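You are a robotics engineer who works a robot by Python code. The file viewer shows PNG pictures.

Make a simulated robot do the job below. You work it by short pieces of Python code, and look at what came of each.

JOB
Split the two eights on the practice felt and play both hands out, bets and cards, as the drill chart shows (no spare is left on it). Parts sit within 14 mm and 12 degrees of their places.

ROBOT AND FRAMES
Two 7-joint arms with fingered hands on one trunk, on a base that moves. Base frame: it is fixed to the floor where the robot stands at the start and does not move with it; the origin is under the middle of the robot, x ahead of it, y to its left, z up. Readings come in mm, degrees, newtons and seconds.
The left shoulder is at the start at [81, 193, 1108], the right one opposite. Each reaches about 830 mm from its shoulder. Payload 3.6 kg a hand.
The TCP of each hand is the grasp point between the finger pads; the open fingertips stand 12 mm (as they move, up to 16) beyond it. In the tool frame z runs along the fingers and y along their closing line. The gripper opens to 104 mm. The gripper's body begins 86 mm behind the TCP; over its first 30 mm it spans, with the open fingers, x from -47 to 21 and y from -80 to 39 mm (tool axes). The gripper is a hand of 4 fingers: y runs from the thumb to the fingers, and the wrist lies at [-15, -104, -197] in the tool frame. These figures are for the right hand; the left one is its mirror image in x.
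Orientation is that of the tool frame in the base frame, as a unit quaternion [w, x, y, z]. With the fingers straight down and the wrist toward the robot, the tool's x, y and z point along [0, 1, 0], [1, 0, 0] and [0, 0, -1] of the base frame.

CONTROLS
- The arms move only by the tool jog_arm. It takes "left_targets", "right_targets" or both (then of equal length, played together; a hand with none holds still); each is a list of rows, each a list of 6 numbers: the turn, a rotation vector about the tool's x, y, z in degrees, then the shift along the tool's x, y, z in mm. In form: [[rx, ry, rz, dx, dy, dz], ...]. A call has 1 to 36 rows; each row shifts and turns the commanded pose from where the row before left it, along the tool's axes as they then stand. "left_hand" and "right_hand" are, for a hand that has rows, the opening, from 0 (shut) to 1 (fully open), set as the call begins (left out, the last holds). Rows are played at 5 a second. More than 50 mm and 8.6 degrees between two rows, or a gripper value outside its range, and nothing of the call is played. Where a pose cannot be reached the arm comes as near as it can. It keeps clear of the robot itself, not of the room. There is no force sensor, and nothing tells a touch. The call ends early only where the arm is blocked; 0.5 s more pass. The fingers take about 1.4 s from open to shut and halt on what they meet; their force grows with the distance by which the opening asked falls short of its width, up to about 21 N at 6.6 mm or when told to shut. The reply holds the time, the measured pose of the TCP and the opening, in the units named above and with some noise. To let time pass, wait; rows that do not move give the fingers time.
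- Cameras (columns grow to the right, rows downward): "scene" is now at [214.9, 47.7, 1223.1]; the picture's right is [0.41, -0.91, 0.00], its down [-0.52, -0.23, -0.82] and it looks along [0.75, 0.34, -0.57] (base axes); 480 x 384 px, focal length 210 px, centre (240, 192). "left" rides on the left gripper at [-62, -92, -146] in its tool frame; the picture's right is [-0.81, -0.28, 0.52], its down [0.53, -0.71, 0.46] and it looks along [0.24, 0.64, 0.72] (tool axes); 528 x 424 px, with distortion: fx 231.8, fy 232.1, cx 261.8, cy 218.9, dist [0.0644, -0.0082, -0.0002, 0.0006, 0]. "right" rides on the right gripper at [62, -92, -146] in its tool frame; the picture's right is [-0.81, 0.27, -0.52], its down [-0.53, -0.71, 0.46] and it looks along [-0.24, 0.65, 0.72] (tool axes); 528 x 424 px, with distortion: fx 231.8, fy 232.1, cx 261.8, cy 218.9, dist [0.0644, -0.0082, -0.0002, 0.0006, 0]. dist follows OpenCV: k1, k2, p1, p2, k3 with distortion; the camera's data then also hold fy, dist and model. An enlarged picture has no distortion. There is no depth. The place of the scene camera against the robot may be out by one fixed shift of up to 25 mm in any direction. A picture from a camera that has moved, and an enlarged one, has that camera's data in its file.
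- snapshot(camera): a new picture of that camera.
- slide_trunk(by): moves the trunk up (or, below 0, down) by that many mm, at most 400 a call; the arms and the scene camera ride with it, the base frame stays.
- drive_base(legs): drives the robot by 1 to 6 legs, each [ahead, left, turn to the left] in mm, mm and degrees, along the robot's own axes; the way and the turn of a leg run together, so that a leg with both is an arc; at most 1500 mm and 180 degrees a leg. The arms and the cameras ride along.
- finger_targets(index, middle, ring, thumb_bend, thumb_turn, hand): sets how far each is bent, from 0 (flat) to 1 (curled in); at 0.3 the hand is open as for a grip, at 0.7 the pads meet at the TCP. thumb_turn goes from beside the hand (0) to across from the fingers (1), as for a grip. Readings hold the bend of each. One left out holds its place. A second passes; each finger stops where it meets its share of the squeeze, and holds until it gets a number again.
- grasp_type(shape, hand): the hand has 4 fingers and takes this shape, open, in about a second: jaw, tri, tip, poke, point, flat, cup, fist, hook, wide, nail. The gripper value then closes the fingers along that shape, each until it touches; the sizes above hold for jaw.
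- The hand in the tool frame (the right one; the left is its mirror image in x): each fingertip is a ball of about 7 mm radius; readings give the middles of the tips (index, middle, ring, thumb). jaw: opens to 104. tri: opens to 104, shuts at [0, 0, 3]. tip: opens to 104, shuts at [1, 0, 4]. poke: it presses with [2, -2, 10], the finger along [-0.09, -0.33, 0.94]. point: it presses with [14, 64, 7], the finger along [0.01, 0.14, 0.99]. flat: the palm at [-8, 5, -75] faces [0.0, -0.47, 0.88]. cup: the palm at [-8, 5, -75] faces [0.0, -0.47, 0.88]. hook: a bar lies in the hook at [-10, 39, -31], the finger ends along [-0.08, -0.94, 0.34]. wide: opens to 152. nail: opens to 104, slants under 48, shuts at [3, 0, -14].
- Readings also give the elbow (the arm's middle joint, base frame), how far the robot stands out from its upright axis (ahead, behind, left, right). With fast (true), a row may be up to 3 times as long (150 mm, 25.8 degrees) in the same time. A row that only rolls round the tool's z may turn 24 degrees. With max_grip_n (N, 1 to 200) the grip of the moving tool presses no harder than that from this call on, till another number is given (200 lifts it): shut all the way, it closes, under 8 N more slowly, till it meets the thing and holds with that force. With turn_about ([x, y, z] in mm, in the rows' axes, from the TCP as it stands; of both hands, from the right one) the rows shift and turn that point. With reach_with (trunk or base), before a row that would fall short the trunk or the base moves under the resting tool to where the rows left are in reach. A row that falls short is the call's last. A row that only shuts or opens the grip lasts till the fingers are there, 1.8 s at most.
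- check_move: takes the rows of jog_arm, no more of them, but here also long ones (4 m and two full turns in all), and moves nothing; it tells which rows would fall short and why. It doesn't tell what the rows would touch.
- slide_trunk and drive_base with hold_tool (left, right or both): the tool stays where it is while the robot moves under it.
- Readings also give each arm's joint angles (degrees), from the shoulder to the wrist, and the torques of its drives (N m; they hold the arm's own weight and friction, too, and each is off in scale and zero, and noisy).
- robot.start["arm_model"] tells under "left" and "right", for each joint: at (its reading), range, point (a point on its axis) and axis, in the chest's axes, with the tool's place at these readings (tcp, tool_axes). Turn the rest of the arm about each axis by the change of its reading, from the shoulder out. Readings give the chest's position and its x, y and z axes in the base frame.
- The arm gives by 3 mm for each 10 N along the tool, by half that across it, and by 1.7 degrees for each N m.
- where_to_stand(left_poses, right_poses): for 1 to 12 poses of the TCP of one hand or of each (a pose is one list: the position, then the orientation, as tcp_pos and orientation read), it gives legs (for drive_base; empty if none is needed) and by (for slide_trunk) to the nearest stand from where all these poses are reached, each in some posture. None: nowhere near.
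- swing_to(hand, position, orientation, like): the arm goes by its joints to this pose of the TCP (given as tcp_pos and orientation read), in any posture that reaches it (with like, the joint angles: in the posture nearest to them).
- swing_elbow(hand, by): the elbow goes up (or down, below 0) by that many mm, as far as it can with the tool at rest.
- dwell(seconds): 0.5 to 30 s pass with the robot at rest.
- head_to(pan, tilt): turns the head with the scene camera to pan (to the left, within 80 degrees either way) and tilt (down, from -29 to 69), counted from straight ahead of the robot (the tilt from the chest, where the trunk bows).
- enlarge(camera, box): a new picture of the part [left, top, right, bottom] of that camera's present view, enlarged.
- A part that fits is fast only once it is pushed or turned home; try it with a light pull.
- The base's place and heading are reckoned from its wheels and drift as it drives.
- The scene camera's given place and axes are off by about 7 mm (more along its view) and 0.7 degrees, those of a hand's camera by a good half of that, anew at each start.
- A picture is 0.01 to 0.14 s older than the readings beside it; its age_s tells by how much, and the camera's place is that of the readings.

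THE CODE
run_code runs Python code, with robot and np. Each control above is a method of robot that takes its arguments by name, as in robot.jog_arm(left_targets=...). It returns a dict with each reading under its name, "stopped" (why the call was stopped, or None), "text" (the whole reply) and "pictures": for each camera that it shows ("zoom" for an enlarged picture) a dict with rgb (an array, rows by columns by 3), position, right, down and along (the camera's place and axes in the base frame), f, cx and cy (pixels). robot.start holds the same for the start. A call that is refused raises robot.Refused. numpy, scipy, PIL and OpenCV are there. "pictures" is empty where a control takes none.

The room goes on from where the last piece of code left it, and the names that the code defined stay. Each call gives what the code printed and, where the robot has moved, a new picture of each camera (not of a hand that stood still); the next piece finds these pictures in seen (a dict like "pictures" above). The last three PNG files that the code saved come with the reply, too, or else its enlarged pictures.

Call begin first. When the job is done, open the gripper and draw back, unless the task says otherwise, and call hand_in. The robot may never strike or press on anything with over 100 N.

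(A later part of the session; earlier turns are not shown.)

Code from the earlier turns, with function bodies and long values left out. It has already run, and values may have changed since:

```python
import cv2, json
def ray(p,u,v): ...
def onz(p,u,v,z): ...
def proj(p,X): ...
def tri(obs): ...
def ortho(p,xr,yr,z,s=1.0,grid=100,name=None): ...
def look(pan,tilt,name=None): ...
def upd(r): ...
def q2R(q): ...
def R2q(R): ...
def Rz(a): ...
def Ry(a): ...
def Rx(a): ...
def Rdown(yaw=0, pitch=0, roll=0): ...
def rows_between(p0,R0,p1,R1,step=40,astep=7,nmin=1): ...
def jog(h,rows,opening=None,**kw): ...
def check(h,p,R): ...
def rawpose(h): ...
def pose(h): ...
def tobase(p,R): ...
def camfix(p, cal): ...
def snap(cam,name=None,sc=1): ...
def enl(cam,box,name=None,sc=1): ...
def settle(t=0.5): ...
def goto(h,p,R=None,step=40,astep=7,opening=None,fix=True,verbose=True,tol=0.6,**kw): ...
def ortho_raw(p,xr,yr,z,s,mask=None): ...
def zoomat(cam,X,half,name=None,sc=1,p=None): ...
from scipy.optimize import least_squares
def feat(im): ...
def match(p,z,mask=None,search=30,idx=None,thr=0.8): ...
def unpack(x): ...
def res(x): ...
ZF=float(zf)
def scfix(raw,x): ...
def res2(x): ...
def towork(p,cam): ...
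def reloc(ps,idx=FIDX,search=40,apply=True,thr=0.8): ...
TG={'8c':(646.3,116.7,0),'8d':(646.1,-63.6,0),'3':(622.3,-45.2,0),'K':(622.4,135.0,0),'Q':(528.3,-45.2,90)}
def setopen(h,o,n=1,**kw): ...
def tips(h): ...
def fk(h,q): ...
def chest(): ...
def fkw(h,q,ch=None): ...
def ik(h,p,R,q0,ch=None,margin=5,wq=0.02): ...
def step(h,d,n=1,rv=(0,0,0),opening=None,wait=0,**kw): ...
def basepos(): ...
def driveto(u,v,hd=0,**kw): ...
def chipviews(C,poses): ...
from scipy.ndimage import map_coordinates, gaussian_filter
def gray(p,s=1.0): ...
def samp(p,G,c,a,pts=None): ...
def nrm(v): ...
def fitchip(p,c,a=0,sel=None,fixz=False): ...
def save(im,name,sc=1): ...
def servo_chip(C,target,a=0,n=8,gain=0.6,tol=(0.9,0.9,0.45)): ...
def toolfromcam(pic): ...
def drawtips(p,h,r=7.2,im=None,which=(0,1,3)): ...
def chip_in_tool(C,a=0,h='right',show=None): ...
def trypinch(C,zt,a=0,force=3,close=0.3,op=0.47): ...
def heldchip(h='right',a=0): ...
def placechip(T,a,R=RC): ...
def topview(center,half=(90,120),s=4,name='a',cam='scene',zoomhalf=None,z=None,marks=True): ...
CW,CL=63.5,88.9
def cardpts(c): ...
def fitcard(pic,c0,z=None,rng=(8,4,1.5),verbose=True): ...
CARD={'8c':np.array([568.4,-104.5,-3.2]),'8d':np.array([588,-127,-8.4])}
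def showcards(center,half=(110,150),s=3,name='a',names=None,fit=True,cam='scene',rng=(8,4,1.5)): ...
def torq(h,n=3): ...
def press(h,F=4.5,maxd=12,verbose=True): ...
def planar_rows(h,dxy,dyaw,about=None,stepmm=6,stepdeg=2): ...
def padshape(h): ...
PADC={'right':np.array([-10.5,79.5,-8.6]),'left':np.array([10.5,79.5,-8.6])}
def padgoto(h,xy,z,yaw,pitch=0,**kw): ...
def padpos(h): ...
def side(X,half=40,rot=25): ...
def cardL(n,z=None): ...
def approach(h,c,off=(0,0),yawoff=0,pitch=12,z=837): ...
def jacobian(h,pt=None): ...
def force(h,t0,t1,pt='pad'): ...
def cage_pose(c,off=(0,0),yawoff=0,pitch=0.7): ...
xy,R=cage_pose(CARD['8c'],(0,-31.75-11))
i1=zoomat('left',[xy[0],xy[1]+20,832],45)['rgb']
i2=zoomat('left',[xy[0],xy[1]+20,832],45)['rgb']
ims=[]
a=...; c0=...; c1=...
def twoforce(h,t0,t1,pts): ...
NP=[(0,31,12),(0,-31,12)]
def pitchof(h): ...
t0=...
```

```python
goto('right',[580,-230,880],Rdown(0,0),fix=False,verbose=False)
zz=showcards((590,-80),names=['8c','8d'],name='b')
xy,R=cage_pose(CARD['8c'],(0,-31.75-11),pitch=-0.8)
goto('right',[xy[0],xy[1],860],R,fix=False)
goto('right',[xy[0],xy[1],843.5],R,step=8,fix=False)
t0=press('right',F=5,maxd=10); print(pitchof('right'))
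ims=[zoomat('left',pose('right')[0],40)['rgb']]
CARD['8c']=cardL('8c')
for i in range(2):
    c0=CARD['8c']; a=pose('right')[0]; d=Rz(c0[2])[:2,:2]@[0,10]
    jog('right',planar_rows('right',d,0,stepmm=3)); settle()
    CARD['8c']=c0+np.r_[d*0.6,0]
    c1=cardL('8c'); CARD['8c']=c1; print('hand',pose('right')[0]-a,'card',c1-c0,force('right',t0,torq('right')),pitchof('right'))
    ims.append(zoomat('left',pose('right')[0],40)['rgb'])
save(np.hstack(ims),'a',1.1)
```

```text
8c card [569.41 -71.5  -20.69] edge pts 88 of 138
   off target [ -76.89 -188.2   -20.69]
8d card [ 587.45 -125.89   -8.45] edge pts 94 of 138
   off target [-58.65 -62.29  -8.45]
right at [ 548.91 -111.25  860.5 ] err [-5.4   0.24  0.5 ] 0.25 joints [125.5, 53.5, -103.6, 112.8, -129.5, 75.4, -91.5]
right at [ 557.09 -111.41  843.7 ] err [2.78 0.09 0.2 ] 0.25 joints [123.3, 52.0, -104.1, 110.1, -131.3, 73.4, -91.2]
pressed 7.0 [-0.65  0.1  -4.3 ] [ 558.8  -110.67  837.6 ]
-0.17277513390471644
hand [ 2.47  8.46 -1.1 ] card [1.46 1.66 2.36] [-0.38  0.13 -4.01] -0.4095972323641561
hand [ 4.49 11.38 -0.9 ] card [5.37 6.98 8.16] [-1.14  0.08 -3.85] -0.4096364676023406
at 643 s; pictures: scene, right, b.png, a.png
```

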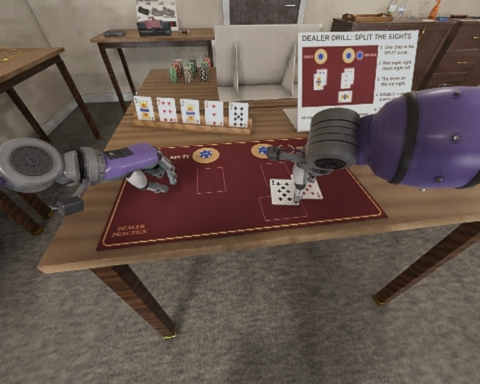

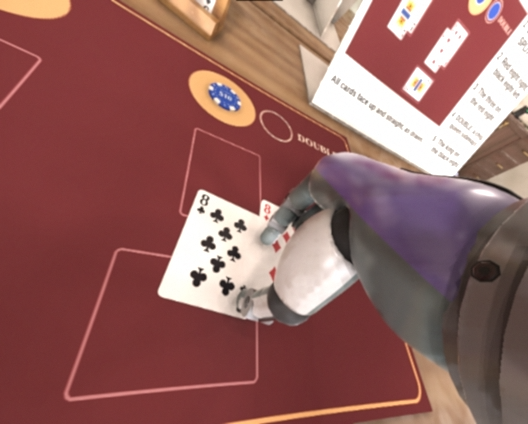

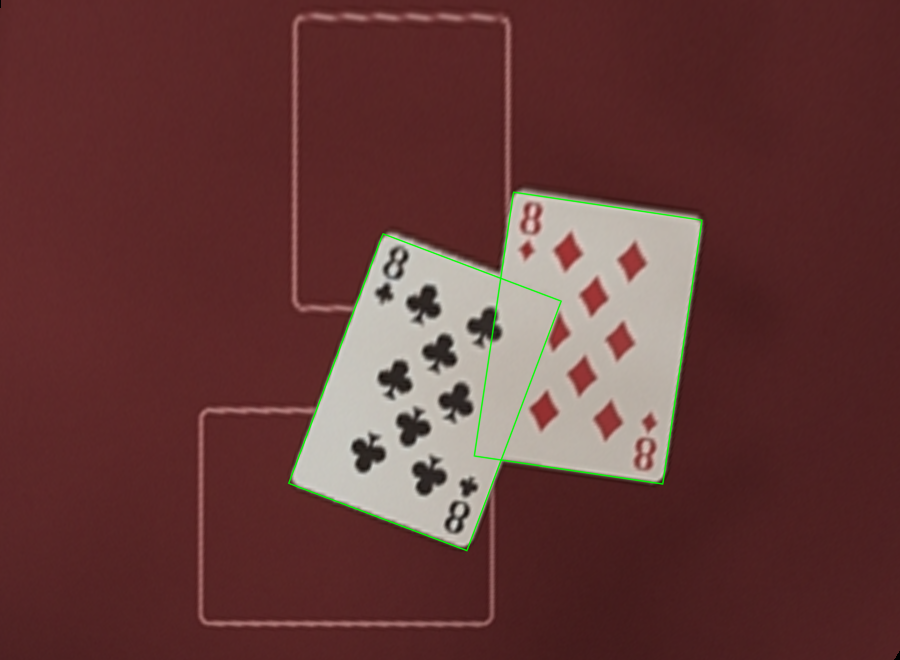

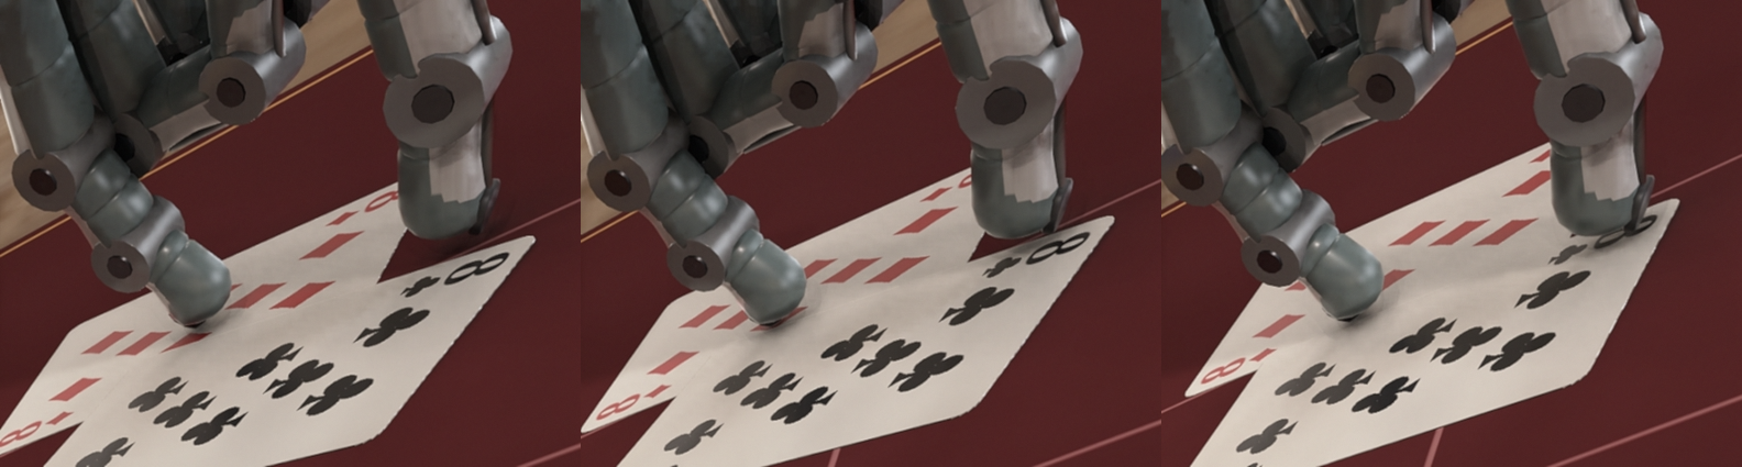

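```python
step('right',[-1,-4,0],2); step('right',[0,0,15],2)
E_=[(np.array([CL/2*s,t]),np.array([s,0.])) for s in(-1,1) for t in np.arange(-27,27.1,2)]+[(np.array([t,CW/2*s]),np.array([0.,s])) for s in(-1,1) for t in np.arange(-40,40.1,2)]
EP=np.array([e[0] for e in E_]);EN=np.array([e[1] for e in E_])
def inside(P,c,m=0):
    q=(P-np.array(c[:2]))@Rz(c[2])[:2,:2]; return (abs(q[:,0])<CL/2+m)&(abs(q[:,1])<CW/2+m)
def fitcards(pics,c0,others=(),rng=(10,5,2,1.5),z=None):
    z=ZF+0.4 if z is None else z; c=np.array(c0,float)
    Gs=[(gaussian_filter(p['rgb'][...,2].astype(float),0.6),gaussian_filter(p['rgb'][...,0].astype(float),0.6),gaussian_filter(p['rgb'][...,1].astype(float),0.6)) for p in pics]
    for r in rng:
        R=Rz(c[2])[:2,:2]; P=EP@R.T+c[:2]; N=EN@R.T; ts=np.arange(-r-3,r+3.01,0.1)
        Q=P[:,None,:]+N[:,None,:]*ts[None,:,None]; Q3=np.c_[Q.reshape(-1,2),np.full(Q.size//2,z)]
        Ms=[];Is=[];Ks=[]
        for kk,(pic,(B,Rr,Gg)) in enumerate(zip(pics,Gs)):
            uv=proj(pic,Q3)-0.5; H,Wd=B.shape
            inim=((uv[:,0]>0)&(uv[:,0]<Wd-1)&(uv[:,1]>0)&(uv[:,1]<H-1)).reshape(len(P),-1).all(1)
            sm=lambda A:map_coordinates(A,[uv[:,1],uv[:,0]],order=1,mode='nearest').reshape(len(P),-1)
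            I,Rd,Gr=sm(B),sm(Rr),sm(Gg)
            n=len(ts); a=np.arange(25,n-25)
            D=gaussian_filter(I[:,a-5]-I[:,a+5],(0,2))
            okk=(Rd[:,a+24]>1.45*Gr[:,a+24])&(I[:,a-20]>I[:,a+24]+55)&(Rd[:,a-20]<1.35*Gr[:,a-20])&(I[:,a-20]>105)
            Dm=np.where(okk,D,0); k=Dm.argmax(1); ok=(Dm.max(1)>14)&inim&(k>1)&(k<len(a)-2)
            ok&=D[np.arange(len(P)),k]>=np.maximum(D[np.arange(len(P)),np.clip(k+1,0,len(a)-1)],D[np.arange(len(P)),np.clip(k-1,0,len(a)-1)])
            M=P+N*ts[a][k][:,None]
            for o in others: ok&=~inside(M,o,2)
            Ms.append(M[ok]);Is.append(np.where(ok)[0]);Ks.append(np.full(ok.sum(),kk))
        M=np.vstack(Ms);ii=np.concatenate(Is);K=np.concatenate(Ks)
        if len(ii)<10: return c,[0]*len(pics)
        f=lambda x:np.einsum('ij,ij->i',(M-x[:2])@Rz(x[2])[:2,:2]-EP[ii],EN[ii])
        c=least_squares(lambda x:np.r_[f(x),(x-c)*0.02],c,loss='cauchy',f_scale=max(0.6,r/5)).x
    return c,[int(((abs(f(c))<1.2)&(K==k)).sum()) for k in range(len(pics))]
def zoomcard(cam,c,m=75):
    p0=snap(cam); cs=proj(p0,[[c[0]+a*m,c[1]+b*m,ZF] for a in(-1,1) for b in(-1,1)]); H,Wd=p0['rgb'].shape[:2]
    if ((np.array([c[0],c[1],ZF])-p0['position'])@p0['along'])<60: return None
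    lo=np.maximum(cs.min(0),0);hi=np.minimum(cs.max(0),[Wd,H])
    if (hi-lo).min()<15: return None
    return enl(cam,[lo[0],lo[1],hi[0],hi[1]])
LAST={}
def measure(n,guess=None,cams=('right','scene','left'),rng=(10,5,2,1.5)):
    g=CARD[n] if guess is None else guess
    pics=[p for p in (zoomcard(c,g) for c in cams) if p is not None]
    c,cnt=fitcards(pics,g,[CARD[k] for k in CARD if k!=n],rng); LAST['pics']=pics; LAST['cnt']=cnt
    CARD[n]=c; return c
NAIL={'i':np.array([0,31,12.5]),'t':np.array([0,-31,12.0])}
CC=36.0
def sim(c,e,s,d,n=4):
    # e: inward normal in card frame; s: offset along (n rotated +90)
    c=np.array(c,float); nn=np.array(e,float); tt=np.array([-nn[1],nn[0]]); h=CL/2 if e[0] else CW/2
    P=c[:2]+Rz(c[2])[:2,:2]@(-h*nn+s*tt); dirw=Rz(c[2])[:2,:2]@nn
    for i in range(n):
        R=Rz(c[2])[:2,:2]; N=R@nn; T=R@tt; si=(P-c[:2])@T; dd=d/n*(dirw@N); k=1/(CC**2+si**2)
        c[:2]+=N*dd*CC**2*k; c[2]+=np.degrees(-dd*si*k); P=P+dirw*d/n
    return c
REACH={'side':3.5,'front':1.0}
def stroke(n,e,s,d,h='right',gap=7,F=3.5,hy=0,who=None,lift=True,verbose=True,cams=('right','scene','left')):
    c=CARD[n].copy(); nn=np.array(e,float); tt=np.array([-nn[1],nn[0]]); hh=CL/2 if e[0] else CW/2
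    Rc=Rz(c[2])[:2,:2]; N=Rc@nn; T=Rc@tt; yaw=c[2]+hy
    loc=Rz(-yaw)[:2,:2]@N
    if who is None: who='t' if loc[0]<-0.7 else 'i'
    reach=REACH['front'] if abs(loc[0])>0.7 else REACH['side']
    R=Rdown(yaw,-5 if who=='i' else 6); PADC[h]=NAIL[who]
    P=c[:2]-hh*N+s*T; st=P-N*(reach+gap)
    if padpos(h)[2]<833: step(h,[0,0,836-padpos(h)[2]],2)
    goto(h,np.r_[st,838]-R@NAIL[who],R,fix=False,verbose=False,step=25)
    err=np.r_[st,830.5]-padpos(h); step(h,err*[0.7,0.7,1],2); settle()
    t0=press(h,F=F,maxd=11,verbose=False)
    err=st-padpos(h)[:2]
    go=N*(err@N+gap); side_=T*(err@T)*0.7
    jog(h,planar_rows(h,go*0.6+side_,0,stepmm=3)+planar_rows(h,go*0.4+N*d,0,stepmm=3)); settle()
    pe=padpos(h); fz=force(h,t0,torq(h,2))[2]; dact=(pe[:2]-P)@N+reach; sact=(pe[:2]-c[:2])@T
    if lift: step(h,np.r_[-N*3,0],1); step(h,[0,0,14],2); settle()
    pred=sim(c,e,sact,max(dact,0)); c1=measure(n,pred,cams)
    R1=Rz(c1[2])[:2,:2]; rch=-((pe[:2]-c1[:2])@(R1@nn))-hh
    if verbose: print(n,e,'s %.1f/%.1f d %.1f/%.1f'%(s,sact,d,dact),'F %.1f'%fz,'->',c1,'pred',pred,'reach %.1f'%rch,LAST['cnt'])
    return c1
def showlast(n,name='a'):
    ims=[]
    for p in LAST['pics']:
        im=p['rgb'].copy()
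        for k in CARD:
            uv=proj(p,np.c_[cardpts(CARD[k]),np.full(4,ZF+0.4)])-0.5
            if abs(uv).max()<5000: cv2.polylines(im,[(uv*16).astype(np.int32)],True,(0,255,0) if k==n else (0,160,255),1,cv2.LINE_AA,4)
        sc=min(500/im.shape[1],420/im.shape[0]); im=cv2.resize(im,None,fx=sc,fy=sc,interpolation=cv2.INTER_AREA)
        o=np.zeros((420,500,3),np.uint8); o[:im.shape[0],:im.shape[1]]=im[:420,:500]; ims.append(o)
    save(np.hstack(ims),name)
goto('left',[560,300,960],Rdown(-45,0),fix=False)
print(measure('8c'),LAST['cnt'])
stroke('8c',(0,1),0,25)
stroke('8c',(0,1),0,25)
showlast('8c')
```

```text
left at [558.23 301.3  960.6 ] err [-1.77  1.3   0.6 ] 0.19 joints [-24.8, 126.5, 53.8, 98.9, 114.2, -42.5, -10.8]
[576.11 -62.74 -10.04] [97, 104, 62]
8c (0, 1) s 0.0/0.6 d 25.0/23.8 F -2.1 -> [580.63 -39.57  -9.66] pred [580.35 -39.33 -10.6 ] reach 3.3 [56, 138, 97]
8c (0, 1) s 0.0/-0.2 d 25.0/24.5 F -3.3 -> [584.11 -14.78  -8.19] pred [584.7  -15.43  -9.45] reach 4.1 [138, 129, 56]
at 685 s; pictures: scene, right, left, a.png
```

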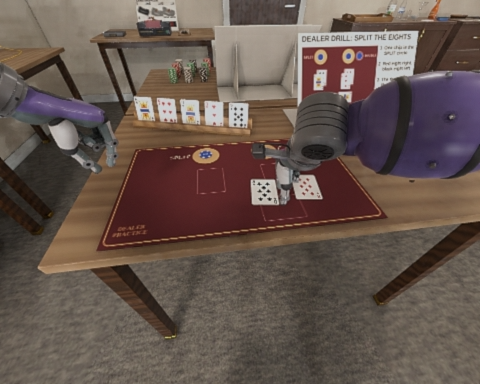

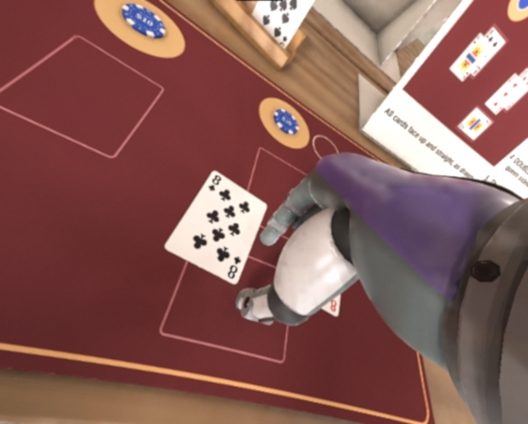

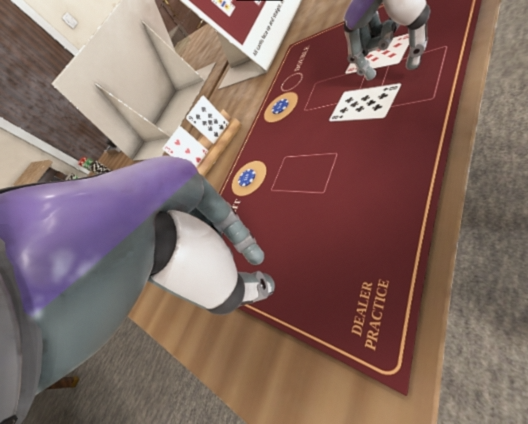

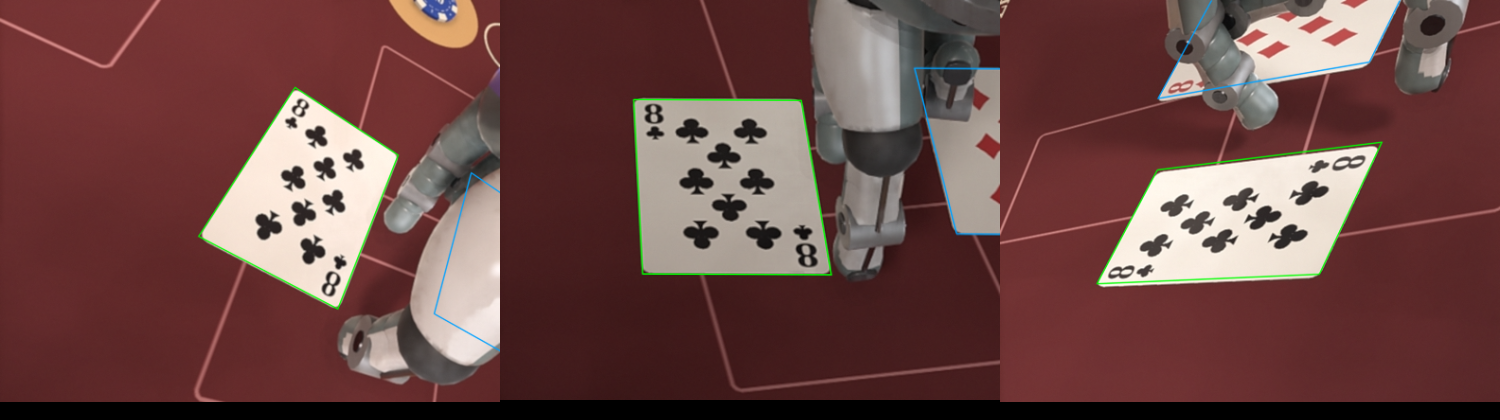

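```python
import itertools
EDG=[(0,1),(0,-1),(1,0),(-1,0)]
def plan(c,T,edges=EDG,dmax=40,wa=1.0,slim=None):
    T=np.array(T,float); best=None
    def lim(e):
        if slim and e in slim: return slim[e]
        m=(CW/2-8) if e[0] else (CL/2-9); return (-m,m)
    def run(seq):
        def f(x):
            cc=c
            for k,e in enumerate(seq): cc=sim(cc,e,x[2*k],x[2*k+1],2)
            return np.r_[(cc-T)*[1,1,wa],0.02*x[0::2],0.02*x[1::2]]
        lo=np.ravel([[lim(e)[0],0] for e in seq]); hi=np.ravel([[lim(e)[1],200] for e in seq])
        x0=np.ravel([[np.clip(0,lim(e)[0]+.1,lim(e)[1]-.1),max(2,(T[:2]-c[:2])@(Rz(c[2])[:2,:2]@np.array(e)))] for e in seq])
        s=least_squares(f,np.clip(x0,lo+1e-3,hi-1e-3),bounds=(lo,hi),max_nfev=30)
        return np.linalg.norm(f(s.x)[:3])+0.8*len(seq)+0.01*s.x[1::2].sum()+0.0005*(abs(s.x[0::2])*s.x[1::2]).sum(),seq,s.x
    seqs=[(e,) for e in edges]+list(itertools.product(edges,edges))
    out=sorted([run(q) for q in seqs],key=lambda r:r[0])
    return out[0]
def steer(n,T=None,tol=(2.0,2.0,1.5),maxn=8,edges=EDG,dmax=40,slim=None,**kw):
    T=np.array(TG[n] if T is None else T,float)
    for i in range(maxn):
        err=CARD[n]-T
        if (abs(err)<tol).all(): print('done',n,err); return True
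        cost,seq,x=plan(CARD[n],T,edges,slim=slim)
        k=0 if x[1]>0.8 or len(seq)==1 else 1
        e,s,d=seq[k],x[2*k],min(x[2*k+1],dmax)
        if abs(s)>8: d=min(d,25)
        c0=CARD[n].copy(); c1=stroke(n,e,s,d,**kw)
        if sum(LAST['cnt'])<40 or np.linalg.norm((c1-sim(c0,e,s,d))*[1,1,0.7])>9: print('unexpected'); return False
    print('err',CARD[n]-T); return False
print(plan(CARD['8c'],TG['8c']))
steer('8c',maxn=4)
showlast('8c')
```

```text
(np.float64(3.636356552829761), ((0, 1), (1, 0)), array([  0.5 , 136.97,  -7.33,  42.2 ]))
8c (0, 1) s 0.5/1.4 d 40.0/41.3 F -0.9 -> [589.59  25.25  -7.98] pred [590.58  26.01 -10.12] reach 2.5 [138, 118, 138]
8c (0, 1) s -1.8/-1.4 d 40.0/41.0 F -0.9 -> [595.92  64.7   -9.63] pred [594.72  65.92  -6.13] reach 2.4 [138, 93, 97]
8c (0, 1) s -5.0/-5.4 d 40.0/36.7 F -3.2 -> [601.44 100.4   -8.79] pred [600.2  100.54  -3.  ] reach 3.0 [138, 86, 95]
8c (0, 1) s -5.8/-6.3 d 18.9/17.2 F -3.5 -> [603.91 116.09  -6.96] pred [603.52 117.01  -4.72] reach 2.4 [110, 85, 101]
err [-42.39  -0.61  -6.96]
at 758 s; pictures: scene, right, a.png
```

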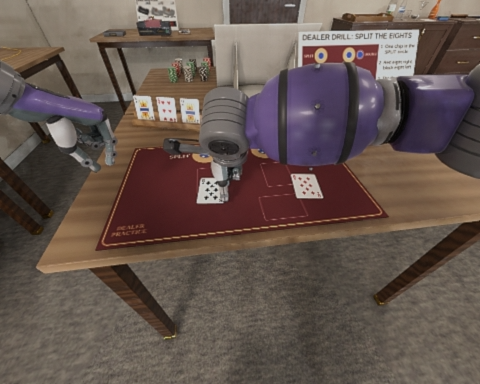

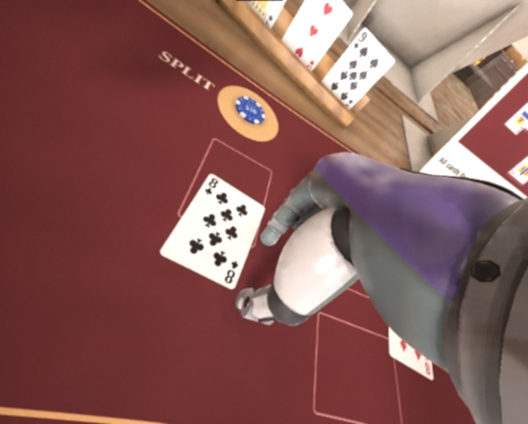

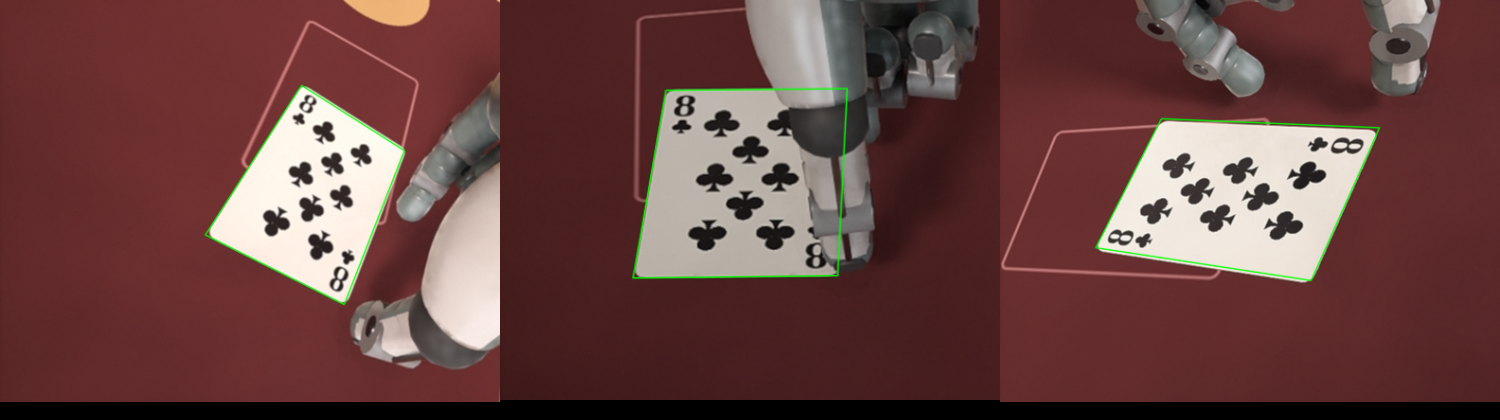

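```python
CC=46.0; REACH['side']=2.8
steer('8c',maxn=5,dmax=25)
showlast('8c')
```

```text
8c (0, 1) s -2.0/-1.5 d 4.0/3.5 F -3.1 -> [604.24 120.3   -6.92] pred [604.33 119.58  -6.83] reach 3.5 [138, 85, 97]
8c (1, 0) s -7.7/-8.4 d 25.0/26.0 F -3.3 -> [628.11 119.98  -3.56] pred [629.49 118.12  -2.11] reach -0.7 [106, 43, 118]
8c (1, 0) s -7.8/-8.4 d 18.6/17.7 F -5.2 -> [643.68 119.61  -0.76] pred [645.37 119.32  -0.1 ] reach -0.8 [106, 60, 118]
8c (0, -1) s -5.2/-5.0 d 2.9/1.2 F -4.3 -> [643.78 119.01  -1.41] pred [643.66 118.38  -0.6 ] reach 2.1 [26, 97, 12]
8c (0, -1) s -9.8/-9.4 d 2.4/0.9 F -3.7 -> [643.77 118.98  -1.25] pred [643.76 118.09  -1.18] reach 1.9 [31, 102, 10]
err [-2.53  2.28 -1.25]
at 848 s; pictures: scene, right, a.png
```

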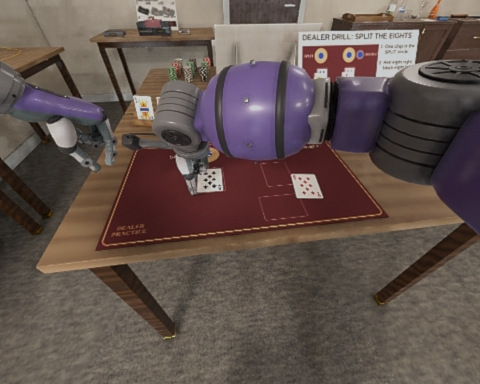

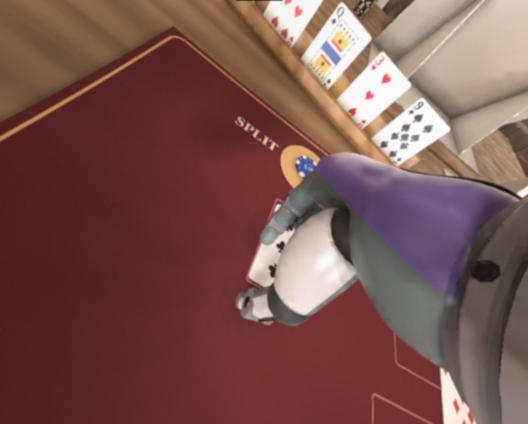

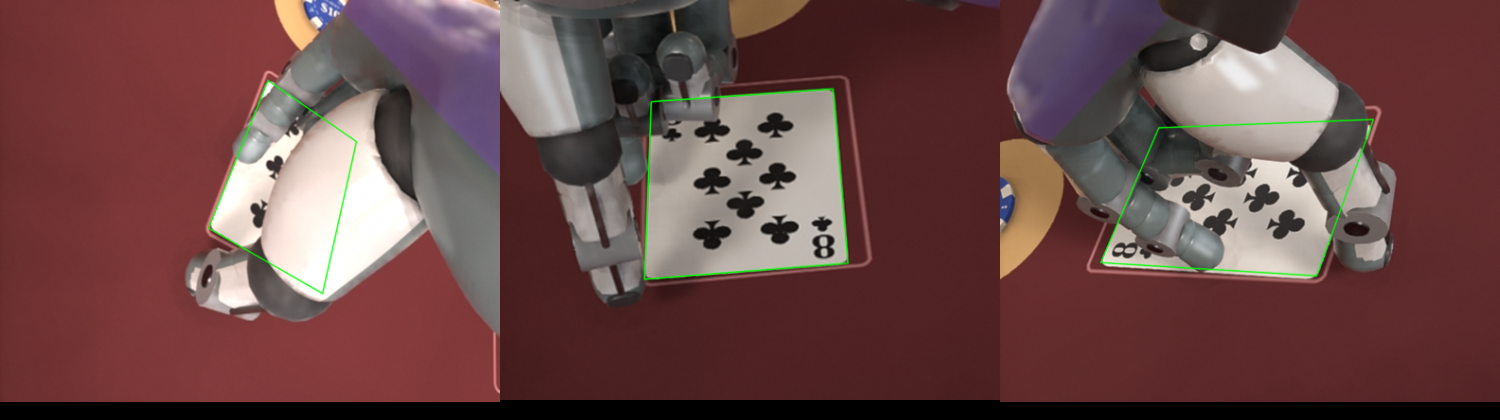

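```python
REACH['front']=-0.7; REACH['side']=2.3
stroke('8c',(0,-1),-8,3.2)
stroke('8c',(1,0),-3,3.0)
step('right',[0,0,15],2)
goto('right',[570,-200,860],Rdown(-8,-5),fix=False,verbose=False)
print(measure('8c'),measure('8d'))
steer('8d',maxn=5,dmax=35)
showlast('8d')
```

```text
8c (0, -1) s -8.0/-7.8 d 3.2/6.0 F -2.6 -> [644.07 117.66  -0.81] pred [643.69 113.11  -0.05] reach -2.4 [38, 86, 14]
8c (1, 0) s -3.0/-2.5 d 3.0/2.9 F -6.6 -> [645.37 118.3   -0.24] pred [646.98 117.63  -0.61] reach -2.3 [93, 56, 100]
[645.44 118.14  -1.04] [ 587.7  -125.12   -8.66]
8d (0, 1) s -6.4/-4.5 d 35.0/34.8 F -0.2 -> [592.04 -91.15  -5.53] pred [592.02 -90.84  -5.03] reach 2.0 [110, 138, 57]
8d (0, 1) s -5.3/-5.8 d 29.0/28.9 F -3.2 -> [594.6  -60.44  -5.08] pred [594.01 -62.69  -1.59] reach 4.3 [138, 56, 138]
8d (1, 0) s -4.9/-3.4 d 35.0/34.6 F -4.3 -> [629.29 -64.95  -5.57] pred [629.03 -62.87  -2.59] reach -0.4 [90, 84, 59]
8d (0, 1) s -2.6/-3.0 d 2.5/4.6 F -4.2 -> [629.87 -59.95  -5.66] pred [629.72 -60.43  -5.22] reach 2.8 [138, 138, 98]
8d (1, 0) s -13.5/-14.3 d 17.5/15.6 F -4.1 -> [645.19 -59.39  -1.5 ] pred [644.26 -60.87  -0.65] reach -0.0 [95, 99, 135]
err [-0.91  4.21 -1.5 ]
at 979 s; pictures: scene, right, a.png
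```

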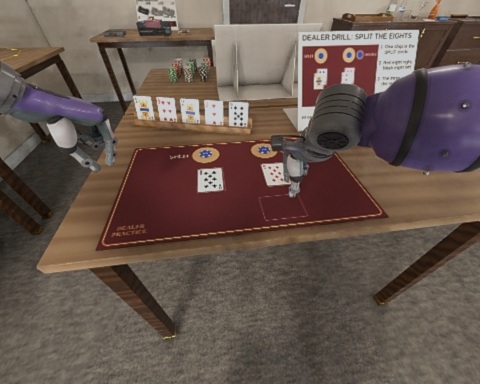

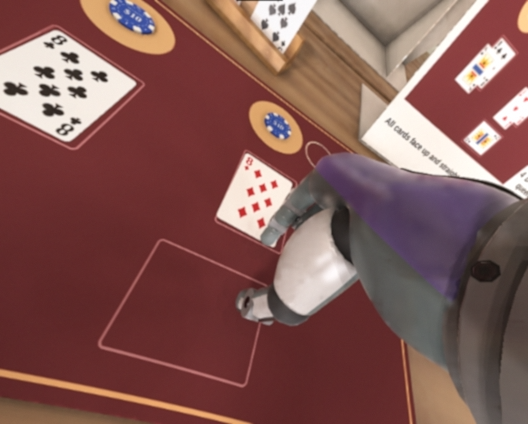

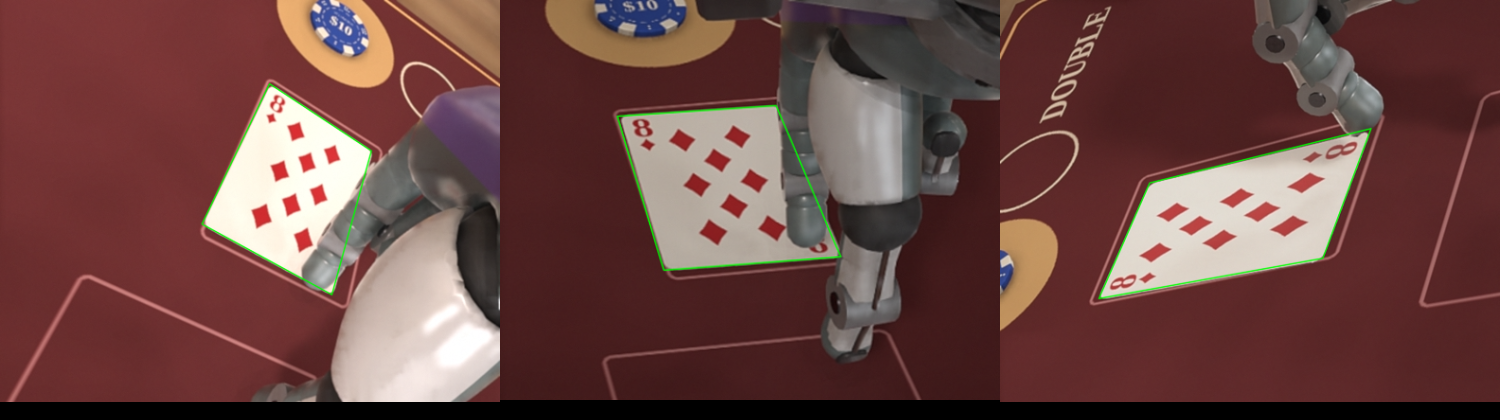

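```python
stroke('8d',(0,-1),-10,4.5)
step('right',[0,0,30],2)
goto('right',[540,-250,920],Rdown(0,0),fix=False,verbose=False)
reloc([snap('scene'),snap('right')])
zz=showcards((650,30),half=(160,200),names=['8c','8d'],name='a')
zr=zoomat('scene',[920,200,860],75,'b',2.5)
zl=zoomat('left',[920,200,860],110,'c',2)
```

```text
8d (0, -1) s -10.0/-11.2 d 4.5/3.7 F -4.1 -> [645.14 -59.38  -1.27] pred [645.12 -62.9   -0.46] reach -1.4 [18, 30, 113]
reloc n 7 shift at centre [ 0.25 -0.18] yaw -0.02 rms 0.43
8c card [645.63 117.44  -1.08] edge pts 99 of 138
   off target [-0.67  0.74 -1.08]
8d card [645.28 -61.19  -1.33] edge pts 84 of 138
   off target [-0.82  2.41 -1.33]
at 999 s; pictures: scene, right, a.png, b.png, c.png
```

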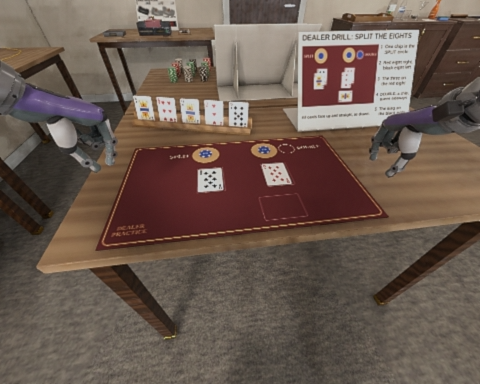

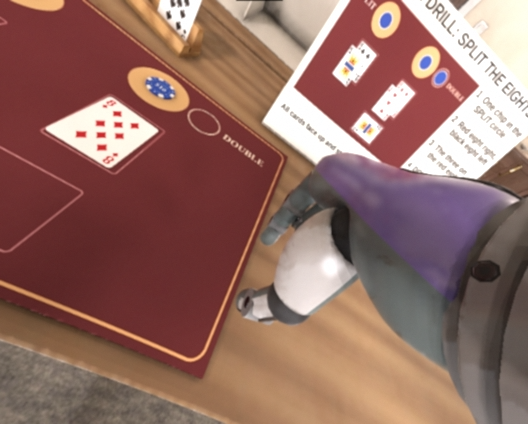

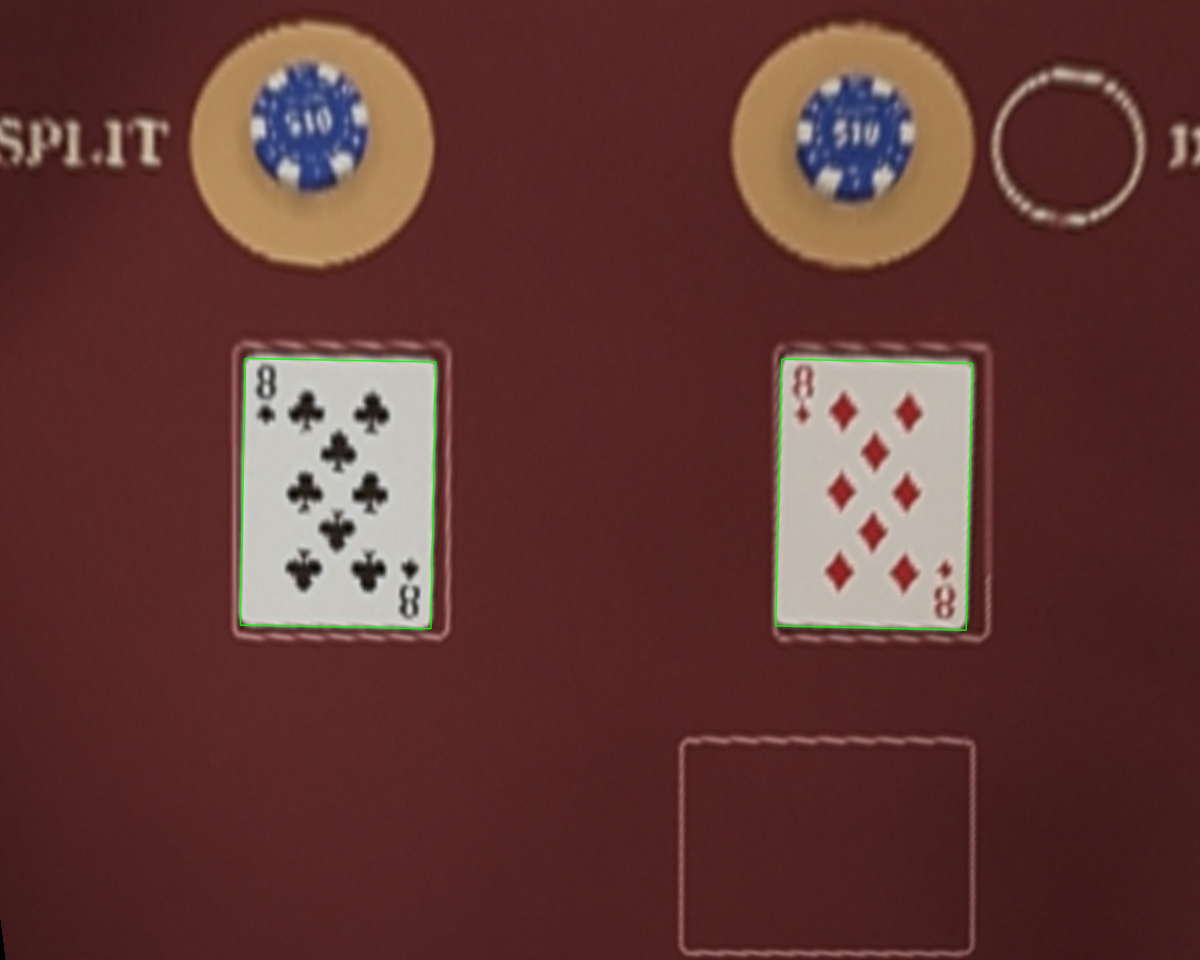

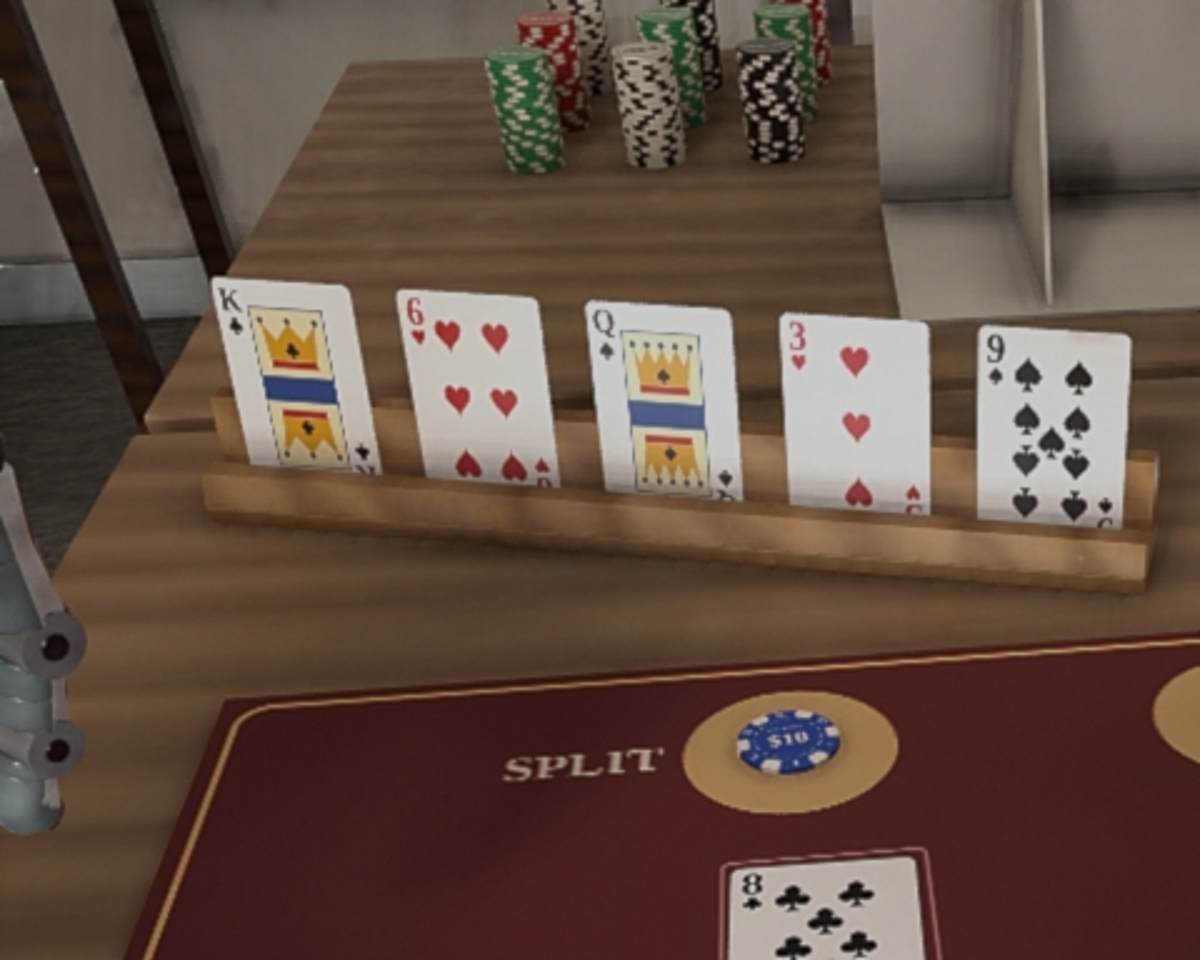

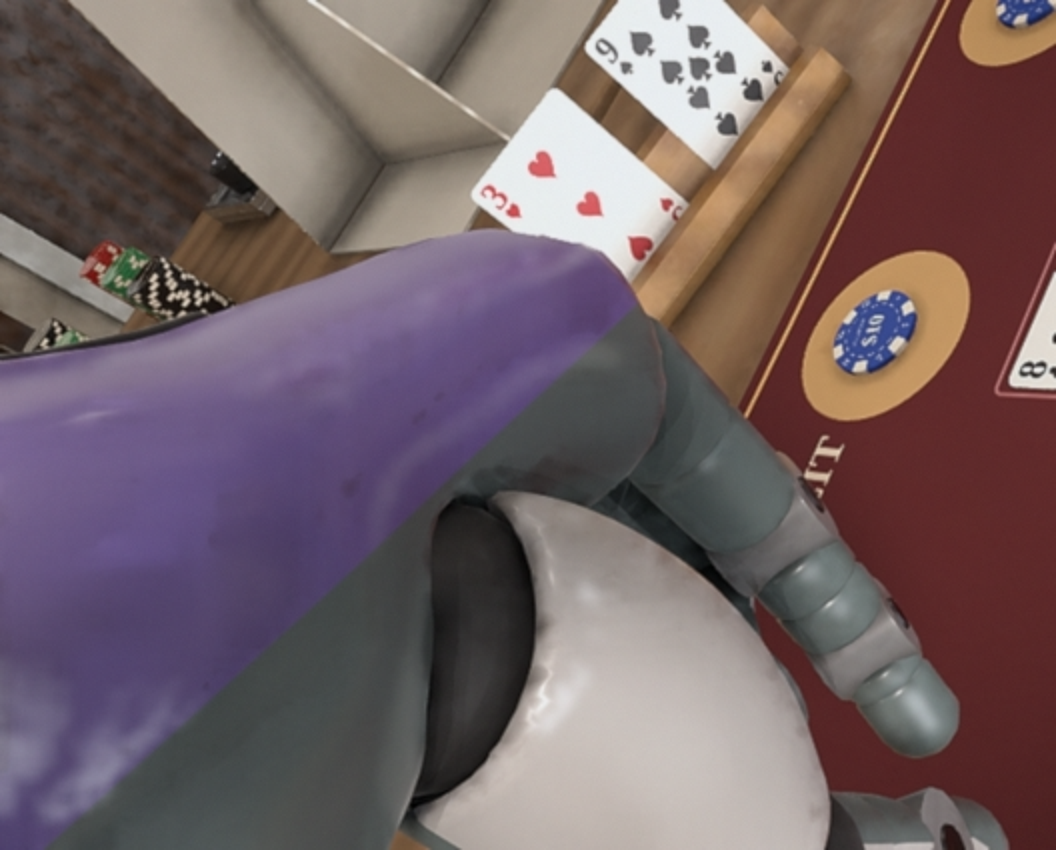

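```python
goto('right',[500,-150,1010],Rdown(10,0),fix=False,verbose=False)
goto('left',[480,400,1030],Rdown(-10,0),fix=False,verbose=False)
driveto(215,190)
robot.head_to(pan=0,tilt=35); settle()
reloc([snap('scene'),snap('right')])
zr=zoomat('scene',[930,170,865],100,'a',2.5)
zR=zoomat('right',[930,170,865],110,'b',2)
zL=zoomat('left',[930,170,865],110,'c',2)
print(pose('right')[0],pose('left')[0])
```

```text
drive None (array([205.23, 195.96]), np.float64(0.026244957697016957))
reloc n 8 shift at centre [3.17 0.3 ] yaw 0.01 rms 0.5
[ 719.5   -62.66 1006.4 ] [ 701.56  482.5  1029.5 ]
at 1006 s; pictures: scene, right, left, a.png, b.png, c.png
```

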